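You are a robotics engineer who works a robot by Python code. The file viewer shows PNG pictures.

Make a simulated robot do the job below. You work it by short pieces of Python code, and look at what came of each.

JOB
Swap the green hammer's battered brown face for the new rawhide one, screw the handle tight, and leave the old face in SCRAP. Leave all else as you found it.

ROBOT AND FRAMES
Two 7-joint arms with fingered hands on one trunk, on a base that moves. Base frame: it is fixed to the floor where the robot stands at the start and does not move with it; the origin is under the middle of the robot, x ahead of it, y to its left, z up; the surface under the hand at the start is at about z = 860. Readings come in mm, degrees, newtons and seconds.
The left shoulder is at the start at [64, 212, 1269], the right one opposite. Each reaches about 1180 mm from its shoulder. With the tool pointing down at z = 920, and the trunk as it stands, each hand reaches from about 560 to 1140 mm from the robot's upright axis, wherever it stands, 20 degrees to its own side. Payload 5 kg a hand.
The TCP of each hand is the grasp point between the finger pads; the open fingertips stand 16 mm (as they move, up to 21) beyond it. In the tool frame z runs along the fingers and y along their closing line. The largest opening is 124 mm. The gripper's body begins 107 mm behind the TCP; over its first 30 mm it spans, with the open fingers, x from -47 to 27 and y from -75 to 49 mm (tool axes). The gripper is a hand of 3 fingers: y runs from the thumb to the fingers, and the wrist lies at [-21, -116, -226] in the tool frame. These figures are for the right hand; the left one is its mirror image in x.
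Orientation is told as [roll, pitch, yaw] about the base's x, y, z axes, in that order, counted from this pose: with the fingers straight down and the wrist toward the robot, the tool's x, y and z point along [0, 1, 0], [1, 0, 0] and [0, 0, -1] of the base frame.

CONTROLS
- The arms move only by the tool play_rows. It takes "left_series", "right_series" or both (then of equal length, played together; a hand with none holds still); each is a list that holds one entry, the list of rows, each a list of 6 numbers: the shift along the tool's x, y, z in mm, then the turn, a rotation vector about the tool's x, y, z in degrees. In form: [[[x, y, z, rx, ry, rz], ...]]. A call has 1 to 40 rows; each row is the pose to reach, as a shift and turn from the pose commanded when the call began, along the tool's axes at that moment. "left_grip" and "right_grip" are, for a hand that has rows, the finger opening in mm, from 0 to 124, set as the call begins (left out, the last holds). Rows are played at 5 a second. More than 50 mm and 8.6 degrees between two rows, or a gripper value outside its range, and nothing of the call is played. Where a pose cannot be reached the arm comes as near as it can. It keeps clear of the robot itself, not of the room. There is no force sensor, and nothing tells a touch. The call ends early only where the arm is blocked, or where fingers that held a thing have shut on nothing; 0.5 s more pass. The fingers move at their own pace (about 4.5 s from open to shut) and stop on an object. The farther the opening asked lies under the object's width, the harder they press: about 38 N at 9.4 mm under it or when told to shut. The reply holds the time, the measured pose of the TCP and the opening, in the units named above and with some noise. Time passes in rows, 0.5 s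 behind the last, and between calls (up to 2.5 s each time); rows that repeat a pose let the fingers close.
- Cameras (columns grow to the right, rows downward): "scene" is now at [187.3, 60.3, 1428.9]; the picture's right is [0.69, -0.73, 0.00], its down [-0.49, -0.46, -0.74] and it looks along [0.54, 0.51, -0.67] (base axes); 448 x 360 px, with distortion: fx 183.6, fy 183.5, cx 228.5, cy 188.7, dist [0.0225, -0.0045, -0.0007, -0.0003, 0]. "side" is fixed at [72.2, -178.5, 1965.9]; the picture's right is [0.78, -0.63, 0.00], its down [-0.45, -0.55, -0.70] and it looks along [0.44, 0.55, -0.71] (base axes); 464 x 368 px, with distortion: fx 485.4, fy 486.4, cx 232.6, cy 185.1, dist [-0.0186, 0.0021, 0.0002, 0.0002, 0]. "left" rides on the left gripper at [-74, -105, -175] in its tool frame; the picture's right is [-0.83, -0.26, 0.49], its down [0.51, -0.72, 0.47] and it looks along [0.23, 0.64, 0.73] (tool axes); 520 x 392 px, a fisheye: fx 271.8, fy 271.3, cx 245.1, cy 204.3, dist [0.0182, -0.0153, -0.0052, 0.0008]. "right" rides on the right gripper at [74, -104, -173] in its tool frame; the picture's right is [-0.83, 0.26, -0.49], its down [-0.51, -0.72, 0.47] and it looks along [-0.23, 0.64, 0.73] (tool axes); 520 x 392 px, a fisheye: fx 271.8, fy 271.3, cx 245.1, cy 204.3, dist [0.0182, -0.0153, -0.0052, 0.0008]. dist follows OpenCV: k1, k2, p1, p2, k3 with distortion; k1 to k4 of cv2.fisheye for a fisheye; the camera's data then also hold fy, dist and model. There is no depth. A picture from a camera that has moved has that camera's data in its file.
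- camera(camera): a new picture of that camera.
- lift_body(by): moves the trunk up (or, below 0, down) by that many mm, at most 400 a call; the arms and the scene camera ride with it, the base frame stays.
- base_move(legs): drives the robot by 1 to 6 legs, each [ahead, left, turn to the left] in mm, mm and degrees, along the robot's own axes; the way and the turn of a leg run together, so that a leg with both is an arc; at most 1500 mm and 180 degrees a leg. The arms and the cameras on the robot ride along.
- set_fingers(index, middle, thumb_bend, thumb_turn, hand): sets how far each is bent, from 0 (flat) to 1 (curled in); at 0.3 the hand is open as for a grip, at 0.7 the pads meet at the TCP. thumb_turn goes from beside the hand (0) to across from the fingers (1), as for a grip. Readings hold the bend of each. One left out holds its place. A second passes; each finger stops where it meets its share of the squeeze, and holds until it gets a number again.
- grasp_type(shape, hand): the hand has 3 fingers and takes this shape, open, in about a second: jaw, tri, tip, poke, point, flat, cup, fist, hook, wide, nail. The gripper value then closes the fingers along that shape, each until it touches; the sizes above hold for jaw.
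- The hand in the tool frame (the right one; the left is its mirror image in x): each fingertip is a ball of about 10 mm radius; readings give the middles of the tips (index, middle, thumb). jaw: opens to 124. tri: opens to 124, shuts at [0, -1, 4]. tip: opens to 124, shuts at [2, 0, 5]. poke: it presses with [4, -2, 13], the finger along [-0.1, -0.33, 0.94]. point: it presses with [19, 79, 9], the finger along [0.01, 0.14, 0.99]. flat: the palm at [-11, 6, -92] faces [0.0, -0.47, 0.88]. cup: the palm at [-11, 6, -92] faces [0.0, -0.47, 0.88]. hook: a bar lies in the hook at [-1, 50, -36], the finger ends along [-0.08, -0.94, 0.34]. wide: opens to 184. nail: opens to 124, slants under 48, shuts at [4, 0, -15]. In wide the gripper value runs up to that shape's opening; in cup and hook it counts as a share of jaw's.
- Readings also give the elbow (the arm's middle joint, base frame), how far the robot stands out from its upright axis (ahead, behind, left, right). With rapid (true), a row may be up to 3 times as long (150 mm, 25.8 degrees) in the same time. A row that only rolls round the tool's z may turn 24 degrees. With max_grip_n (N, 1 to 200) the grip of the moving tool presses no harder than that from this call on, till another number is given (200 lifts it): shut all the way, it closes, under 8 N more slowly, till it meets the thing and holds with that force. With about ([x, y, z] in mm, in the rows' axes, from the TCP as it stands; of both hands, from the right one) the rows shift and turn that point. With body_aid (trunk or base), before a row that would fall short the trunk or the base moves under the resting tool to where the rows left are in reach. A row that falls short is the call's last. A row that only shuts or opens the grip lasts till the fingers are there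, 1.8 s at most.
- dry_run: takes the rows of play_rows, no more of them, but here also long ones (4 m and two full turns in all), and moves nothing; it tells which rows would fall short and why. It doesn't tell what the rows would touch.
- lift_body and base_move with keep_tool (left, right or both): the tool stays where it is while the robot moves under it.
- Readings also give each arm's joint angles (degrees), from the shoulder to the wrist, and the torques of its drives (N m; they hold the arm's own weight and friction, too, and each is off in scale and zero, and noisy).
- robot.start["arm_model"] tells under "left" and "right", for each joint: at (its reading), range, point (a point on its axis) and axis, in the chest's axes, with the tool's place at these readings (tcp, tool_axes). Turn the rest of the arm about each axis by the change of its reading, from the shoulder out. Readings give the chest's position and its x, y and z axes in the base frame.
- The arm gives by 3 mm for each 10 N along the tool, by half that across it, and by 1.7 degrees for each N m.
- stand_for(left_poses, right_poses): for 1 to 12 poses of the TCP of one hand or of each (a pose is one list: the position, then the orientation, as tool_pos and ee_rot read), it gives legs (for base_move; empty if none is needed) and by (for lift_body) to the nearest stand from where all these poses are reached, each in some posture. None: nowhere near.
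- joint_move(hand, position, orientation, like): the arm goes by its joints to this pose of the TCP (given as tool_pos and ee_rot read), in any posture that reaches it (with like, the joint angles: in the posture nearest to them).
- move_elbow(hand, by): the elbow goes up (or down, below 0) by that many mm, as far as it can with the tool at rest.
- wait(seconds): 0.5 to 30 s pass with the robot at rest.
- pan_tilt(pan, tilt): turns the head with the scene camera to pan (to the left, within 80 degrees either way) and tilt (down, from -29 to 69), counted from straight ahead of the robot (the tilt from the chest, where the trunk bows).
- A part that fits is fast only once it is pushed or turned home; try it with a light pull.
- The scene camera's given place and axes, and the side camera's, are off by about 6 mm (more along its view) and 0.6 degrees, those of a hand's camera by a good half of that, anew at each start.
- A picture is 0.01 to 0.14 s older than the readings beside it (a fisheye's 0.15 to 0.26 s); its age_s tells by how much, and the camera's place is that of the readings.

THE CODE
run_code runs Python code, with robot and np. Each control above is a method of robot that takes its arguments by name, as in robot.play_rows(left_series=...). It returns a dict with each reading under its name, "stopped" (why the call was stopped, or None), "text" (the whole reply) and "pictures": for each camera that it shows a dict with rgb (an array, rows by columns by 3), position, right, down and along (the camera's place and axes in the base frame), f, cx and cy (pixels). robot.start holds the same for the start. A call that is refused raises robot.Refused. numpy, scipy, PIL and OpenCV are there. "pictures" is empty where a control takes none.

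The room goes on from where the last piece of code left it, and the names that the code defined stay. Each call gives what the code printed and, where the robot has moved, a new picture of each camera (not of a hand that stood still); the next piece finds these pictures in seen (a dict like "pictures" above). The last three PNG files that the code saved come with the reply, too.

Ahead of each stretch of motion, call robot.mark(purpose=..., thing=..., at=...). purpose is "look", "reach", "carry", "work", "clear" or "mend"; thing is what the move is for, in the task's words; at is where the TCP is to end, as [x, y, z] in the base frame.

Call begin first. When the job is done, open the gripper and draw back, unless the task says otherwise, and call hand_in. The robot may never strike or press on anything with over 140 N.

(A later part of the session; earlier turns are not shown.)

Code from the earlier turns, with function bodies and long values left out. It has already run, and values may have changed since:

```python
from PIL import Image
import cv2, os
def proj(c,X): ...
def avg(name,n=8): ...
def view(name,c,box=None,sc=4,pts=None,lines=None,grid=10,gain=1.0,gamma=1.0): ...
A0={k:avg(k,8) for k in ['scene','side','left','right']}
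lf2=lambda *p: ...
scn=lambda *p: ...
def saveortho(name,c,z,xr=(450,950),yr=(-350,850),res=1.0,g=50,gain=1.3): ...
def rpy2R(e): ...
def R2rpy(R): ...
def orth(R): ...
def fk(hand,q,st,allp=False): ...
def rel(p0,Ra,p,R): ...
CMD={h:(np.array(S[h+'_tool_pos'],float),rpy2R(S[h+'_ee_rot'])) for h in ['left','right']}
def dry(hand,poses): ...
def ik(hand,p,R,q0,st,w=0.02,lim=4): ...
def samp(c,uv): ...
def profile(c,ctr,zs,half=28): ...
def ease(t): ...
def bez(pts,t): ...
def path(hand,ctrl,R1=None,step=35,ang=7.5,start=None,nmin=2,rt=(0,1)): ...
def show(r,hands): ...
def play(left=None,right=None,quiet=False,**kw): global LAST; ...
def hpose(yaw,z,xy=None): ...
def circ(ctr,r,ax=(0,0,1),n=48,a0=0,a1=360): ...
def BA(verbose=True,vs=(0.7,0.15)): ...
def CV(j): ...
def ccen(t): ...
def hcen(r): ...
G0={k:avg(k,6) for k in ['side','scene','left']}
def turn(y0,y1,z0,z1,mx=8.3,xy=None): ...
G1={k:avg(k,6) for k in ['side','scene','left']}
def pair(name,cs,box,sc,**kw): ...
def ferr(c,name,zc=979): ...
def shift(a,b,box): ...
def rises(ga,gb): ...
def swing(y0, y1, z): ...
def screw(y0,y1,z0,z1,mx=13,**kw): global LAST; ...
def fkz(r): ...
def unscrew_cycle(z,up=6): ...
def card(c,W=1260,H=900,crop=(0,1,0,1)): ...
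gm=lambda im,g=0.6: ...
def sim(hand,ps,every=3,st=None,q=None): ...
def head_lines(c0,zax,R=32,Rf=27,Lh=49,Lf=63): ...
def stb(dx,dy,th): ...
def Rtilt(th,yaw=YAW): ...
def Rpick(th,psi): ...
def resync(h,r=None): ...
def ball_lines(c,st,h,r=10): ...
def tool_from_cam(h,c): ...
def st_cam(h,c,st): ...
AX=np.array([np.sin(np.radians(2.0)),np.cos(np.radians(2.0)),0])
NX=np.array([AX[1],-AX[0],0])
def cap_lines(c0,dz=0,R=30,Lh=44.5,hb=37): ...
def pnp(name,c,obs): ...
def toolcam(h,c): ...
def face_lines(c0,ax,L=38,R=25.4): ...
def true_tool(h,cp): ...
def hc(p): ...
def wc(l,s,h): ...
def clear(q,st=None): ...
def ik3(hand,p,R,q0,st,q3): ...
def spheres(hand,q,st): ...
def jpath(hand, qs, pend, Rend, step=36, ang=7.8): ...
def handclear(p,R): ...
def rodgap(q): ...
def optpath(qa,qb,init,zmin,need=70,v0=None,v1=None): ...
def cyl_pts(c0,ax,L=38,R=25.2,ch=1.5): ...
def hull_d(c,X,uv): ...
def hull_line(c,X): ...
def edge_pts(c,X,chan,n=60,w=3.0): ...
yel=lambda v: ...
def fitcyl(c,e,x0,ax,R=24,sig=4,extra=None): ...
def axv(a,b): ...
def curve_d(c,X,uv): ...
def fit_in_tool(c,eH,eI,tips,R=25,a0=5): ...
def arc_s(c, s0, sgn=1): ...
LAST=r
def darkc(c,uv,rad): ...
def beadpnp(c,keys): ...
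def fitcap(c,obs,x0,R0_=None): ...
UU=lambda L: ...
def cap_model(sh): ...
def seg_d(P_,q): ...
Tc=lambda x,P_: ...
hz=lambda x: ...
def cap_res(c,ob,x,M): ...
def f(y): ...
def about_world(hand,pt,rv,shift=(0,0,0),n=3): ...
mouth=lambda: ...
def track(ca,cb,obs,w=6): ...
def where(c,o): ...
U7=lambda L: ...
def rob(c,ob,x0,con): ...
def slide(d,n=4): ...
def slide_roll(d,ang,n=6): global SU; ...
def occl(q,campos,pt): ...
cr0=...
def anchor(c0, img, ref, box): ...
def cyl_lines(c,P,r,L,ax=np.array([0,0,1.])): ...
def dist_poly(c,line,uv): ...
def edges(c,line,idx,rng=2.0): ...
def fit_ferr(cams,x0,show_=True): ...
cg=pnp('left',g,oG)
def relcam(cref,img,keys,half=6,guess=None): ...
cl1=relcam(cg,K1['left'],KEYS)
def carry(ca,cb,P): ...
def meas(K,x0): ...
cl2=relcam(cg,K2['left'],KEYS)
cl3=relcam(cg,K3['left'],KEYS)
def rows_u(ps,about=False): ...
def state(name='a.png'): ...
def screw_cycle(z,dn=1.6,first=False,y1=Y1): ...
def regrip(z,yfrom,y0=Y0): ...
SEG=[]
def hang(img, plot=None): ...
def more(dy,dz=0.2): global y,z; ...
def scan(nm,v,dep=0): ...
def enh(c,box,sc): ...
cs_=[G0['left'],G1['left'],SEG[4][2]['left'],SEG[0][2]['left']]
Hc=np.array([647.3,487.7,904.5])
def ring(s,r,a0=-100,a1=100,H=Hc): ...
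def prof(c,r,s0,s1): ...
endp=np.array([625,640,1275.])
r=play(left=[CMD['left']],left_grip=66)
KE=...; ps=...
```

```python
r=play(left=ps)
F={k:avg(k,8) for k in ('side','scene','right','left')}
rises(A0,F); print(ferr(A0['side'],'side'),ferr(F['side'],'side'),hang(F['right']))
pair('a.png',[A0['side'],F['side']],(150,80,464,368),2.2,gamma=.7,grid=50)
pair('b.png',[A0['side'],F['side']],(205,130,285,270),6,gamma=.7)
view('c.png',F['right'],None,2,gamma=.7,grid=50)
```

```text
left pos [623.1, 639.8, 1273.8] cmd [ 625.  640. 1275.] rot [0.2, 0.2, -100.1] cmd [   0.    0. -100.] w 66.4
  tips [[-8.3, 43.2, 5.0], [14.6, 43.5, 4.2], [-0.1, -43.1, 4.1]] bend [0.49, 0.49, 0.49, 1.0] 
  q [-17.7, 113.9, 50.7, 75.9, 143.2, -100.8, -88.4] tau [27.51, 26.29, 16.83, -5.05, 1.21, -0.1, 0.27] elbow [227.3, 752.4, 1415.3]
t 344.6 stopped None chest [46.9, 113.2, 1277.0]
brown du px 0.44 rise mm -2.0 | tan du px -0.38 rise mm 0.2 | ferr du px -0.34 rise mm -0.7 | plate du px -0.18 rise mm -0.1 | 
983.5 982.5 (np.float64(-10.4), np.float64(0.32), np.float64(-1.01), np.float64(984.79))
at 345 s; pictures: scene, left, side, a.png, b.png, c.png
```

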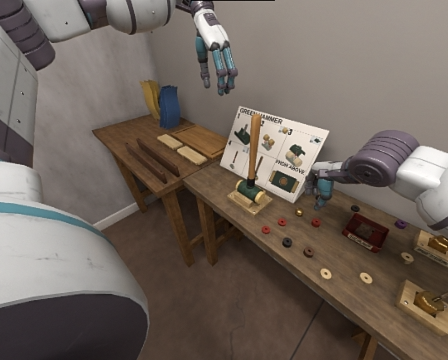

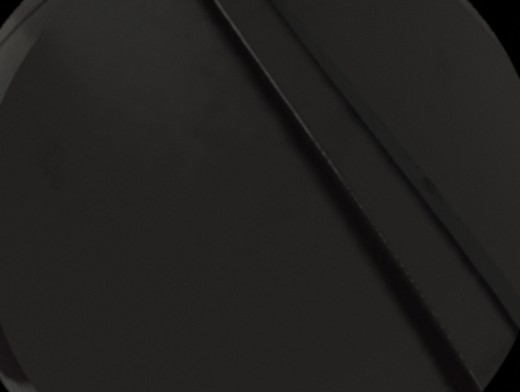

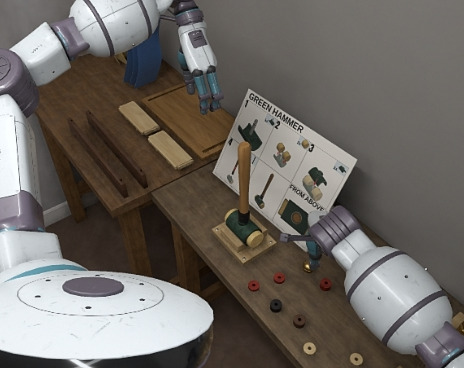

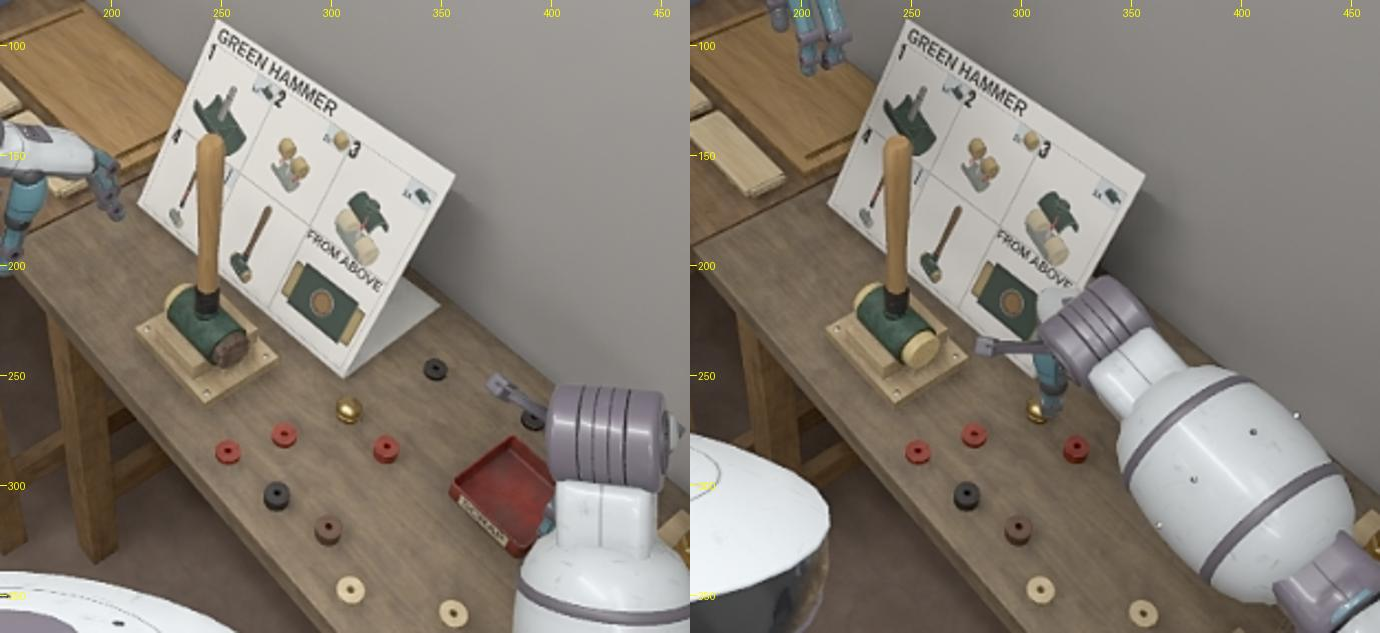

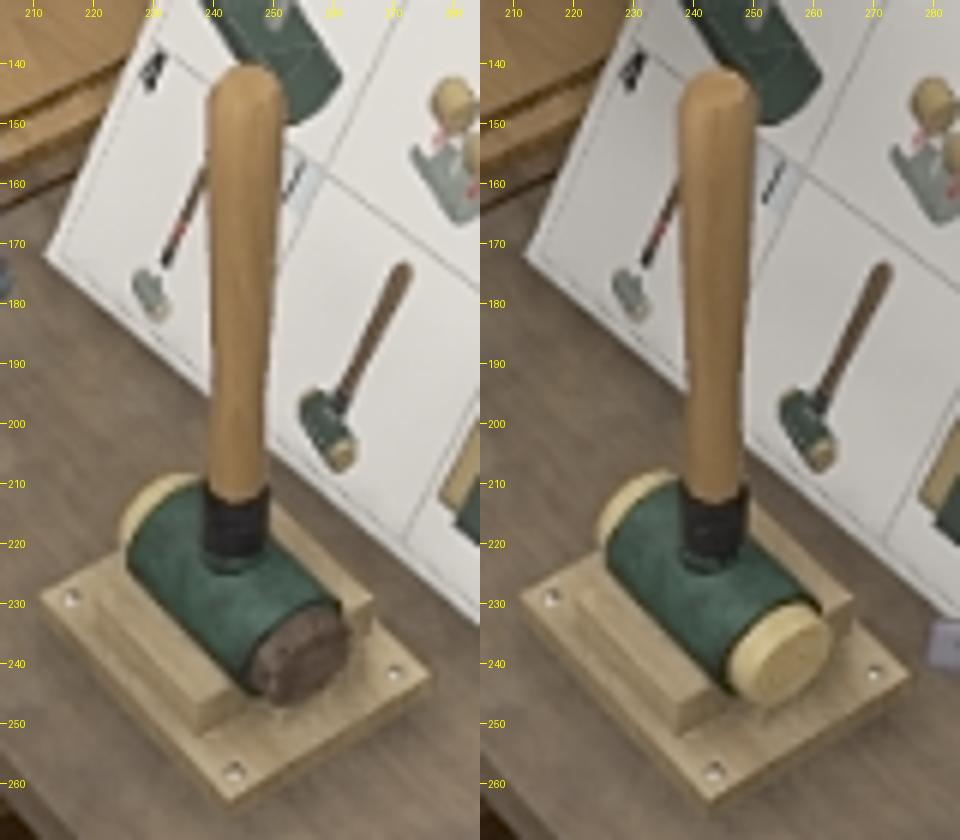

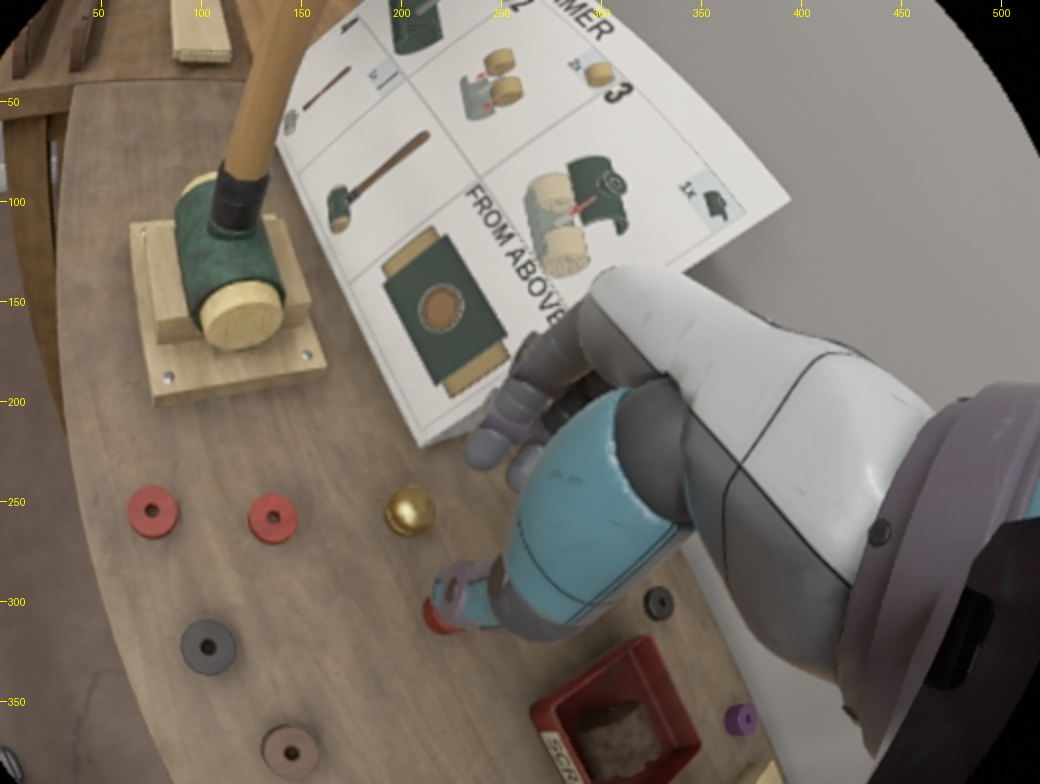

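```python
q=LAST['left_joint angles']; p_,R_,pts=fk('left',q,LAST,True); cam=p_+R_@np.array([-74,-105,-175.]); w_,a_=pts[5],pts[4]; d=(a_-w_)/np.linalg.norm(a_-w_); t_=(cam-w_)@d
print('camera along forearm',t_,'radial',np.linalg.norm(cam-w_-t_*d),'pose error',p_-CMD['left'][0],R2rpy(R_))
for s_ in SEG[2:]:
    p_,R_,pts=fk('left',s_[1]['left_joint angles'],s_[1],True); cam=p_+R_@np.array([-74,-105,-175.]); w_,a_=pts[5],pts[4]; d=(a_-w_)/np.linalg.norm(a_-w_); t_=(cam-w_)@d; print(s_[0],round(t_),round(np.linalg.norm(cam-w_-t_*d)))
F2=avg('right',16); print(hang(F2),hang(F['right']),hang(KE['right']),hang(SEG[-1][2]['right']))
pair('b.png',[SEG[-1][2]['right'],KE['right'],F2],(98,60,146,125),9,gamma=.6)
view('a.png',F['side'],(120,0,250,120),7,gamma=.7)
```

```text
camera along forearm 102.99651187367618 radial 33.90463067414397 pose error [-1.37 -0.11 -1.28] [  0.06   0.15 -99.99]
-85 77 76
-99 88 63
-115 93 56
-127 92 57
-141 86 65
(np.float64(-10.5), np.float64(0.32), np.float64(-1.02), np.float64(984.78)) (np.float64(-10.4), np.float64(0.32), np.float64(-1.01), np.float64(984.79)) (np.float64(-13.3), np.float64(0.33), np.float64(-0.87), np.float64(984.88)) (np.float64(-14.3), np.float64(0.34), np.float64(-1.12), np.float64(985.95))
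at 345 s; pictures: b.png, a.png
```

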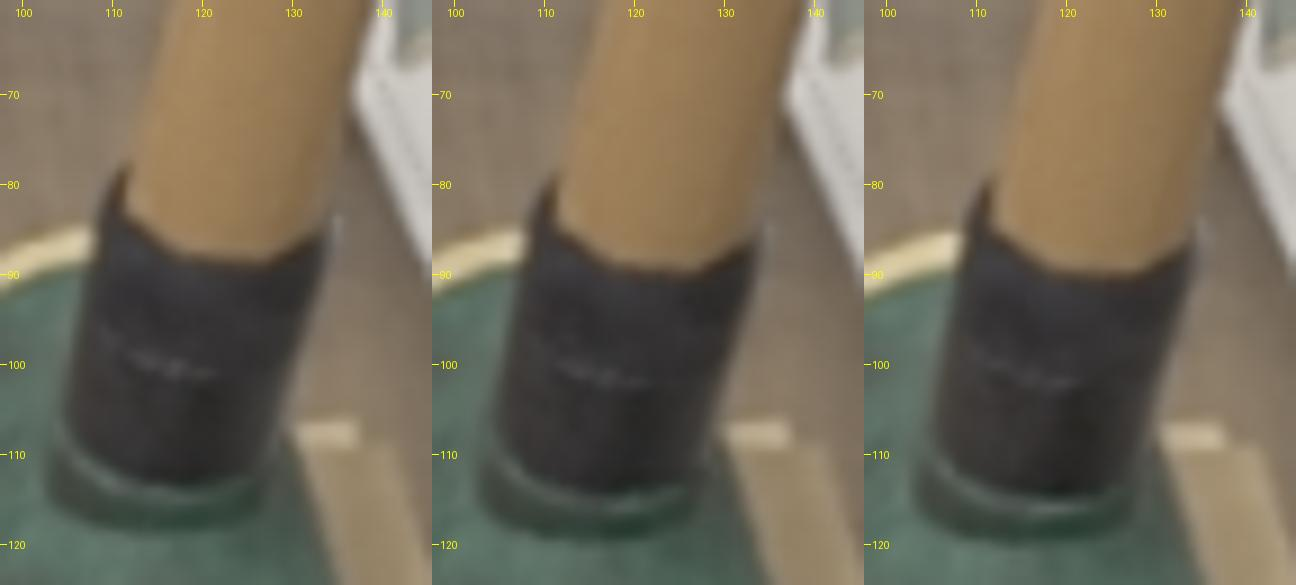

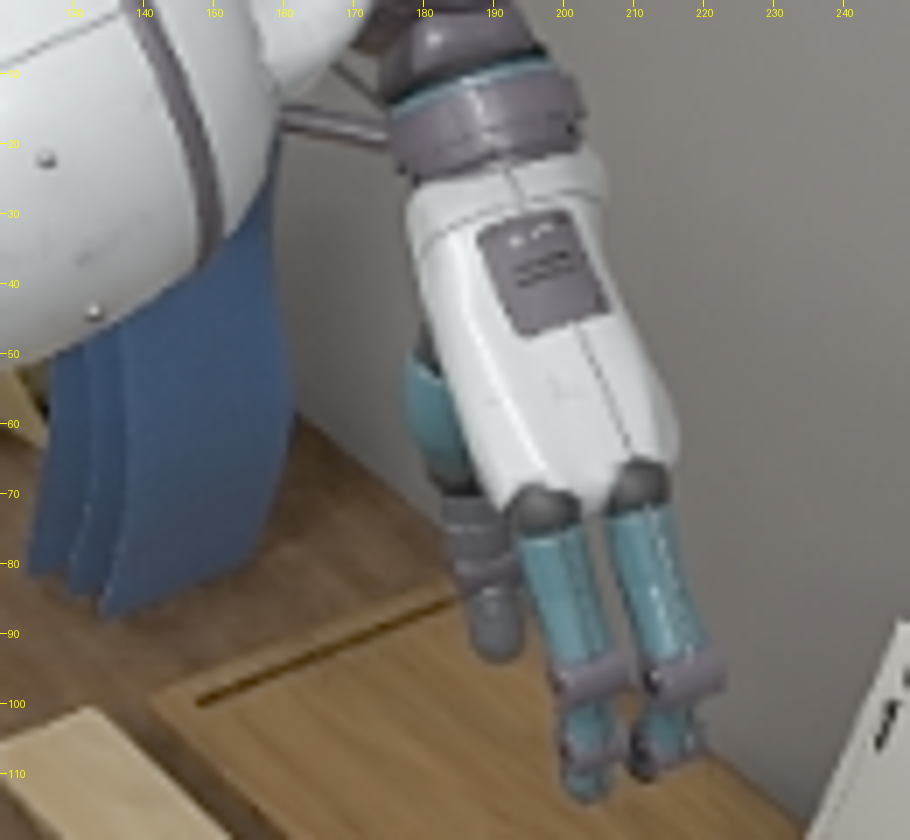

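```python
endp=np.array([620,670,1270.])
robot.mark(purpose='clear',thing="green hammer's handle",at=[620,670,1270])
ps=path('left',[endp],rpy2R([0,0,0]))
d_=dry('left',ps); print(len(ps),d_['text'][:60])
if 'every row' in d_['text']: r=play(left=ps)
F3=avg('right',16); print(hang(F3))
r_=robot.wait(seconds=4)
F4=avg('right',16); print(hang(F4)); S4=avg('side',8); print(ferr(S4,'side'),shift(F['side'],S4,(236,138,254,160)))
pair('b.png',[F2,F3,F4],(98,60,146,125),9,gamma=.6)
view('a.png',avg('scene',6),(215,100,448,340),4,gamma=.7,grid=20)
```

```text
18 every row is in reach
left fingertips at the last pose, as n
left pos [619.9, 671.8, 1269.1] cmd [ 620.  670. 1270.] rot [-0.2, -0.2, 0.2] cmd [0. 0. 0.] w 66.4
  tips [[-8.3, 43.2, 5.0], [14.6, 43.5, 4.2], [-0.1, -43.1, 4.1]] bend [0.49, 0.49, 0.49, 1.0] 
  q [4.8, 94.5, 44.4, 105.5, 89.2, -77.2, 19.3] tau [17.54, 35.69, 17.87, -3.22, -0.28, 1.27, 0.24] elbow [110.0, 801.7, 1320.0]
t 348.6 stopped None chest [44.8, 114.7, 1277.5]
(np.float64(-14.5), np.float64(0.35), np.float64(-1.05), np.float64(984.77))
(np.float64(-13.1), np.float64(0.31), np.float64(-1.0), np.float64(984.77))
982.5 [ 0.08 -0.1   0.93]
at 353 s; pictures: scene, left, side, b.png, a.png
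```

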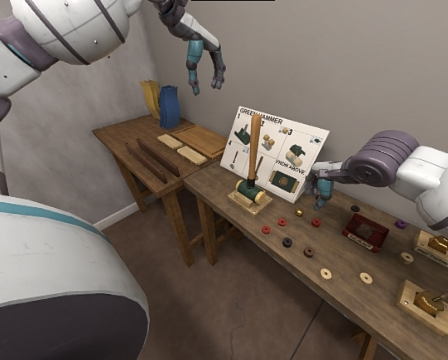

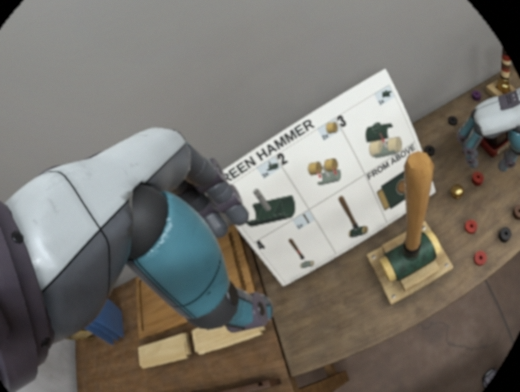

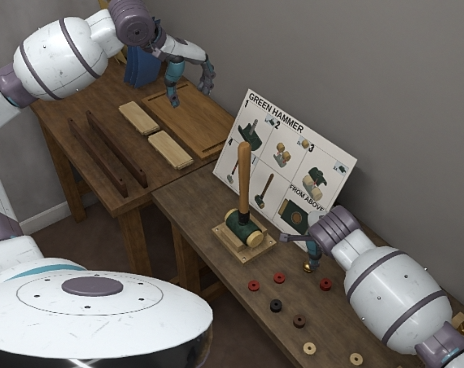

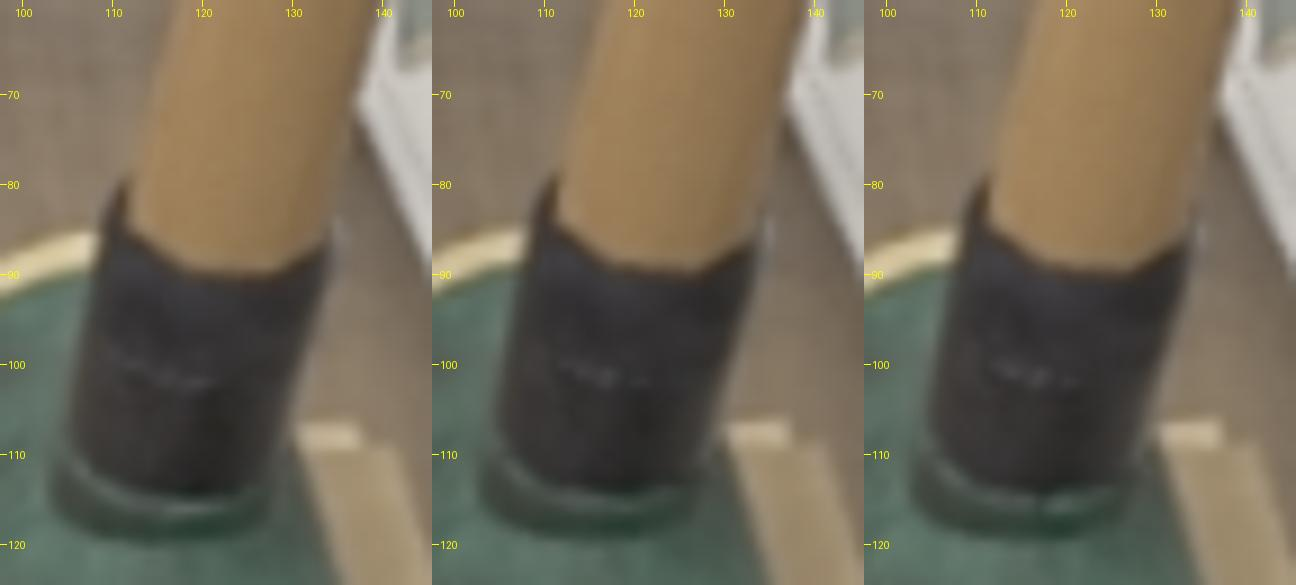

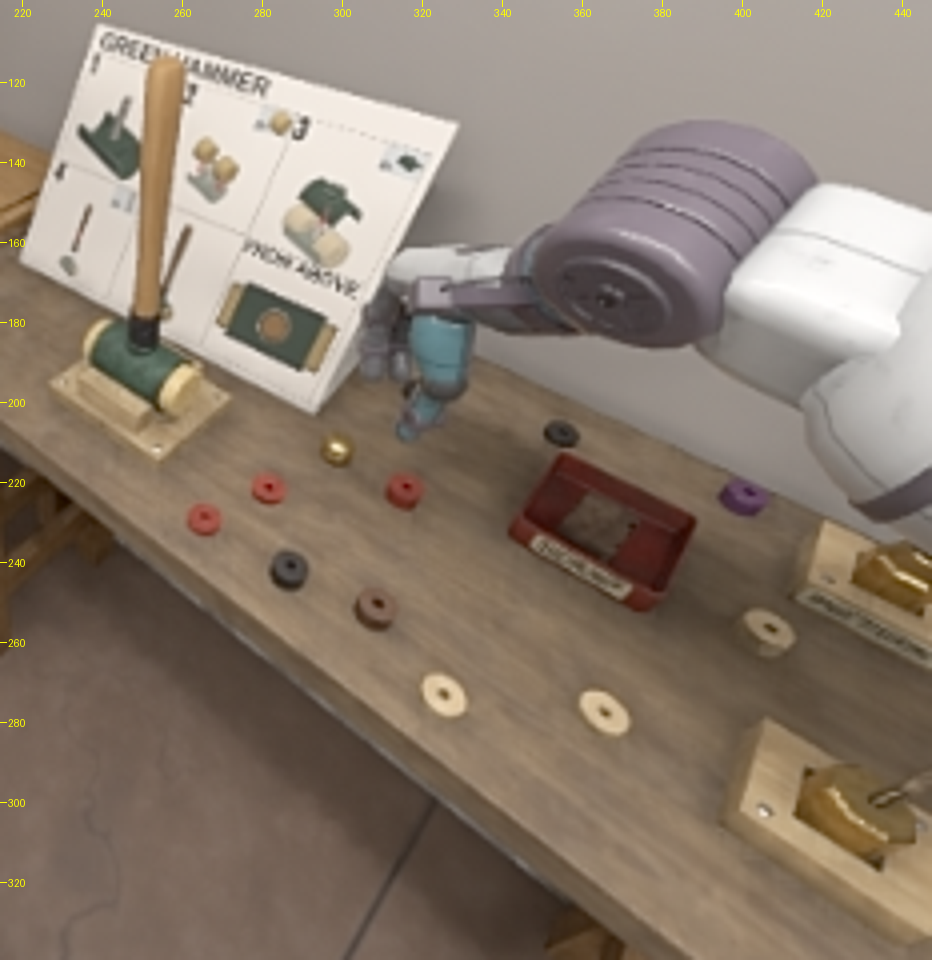

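Request:
hand_in()

```text
Handed in.
```

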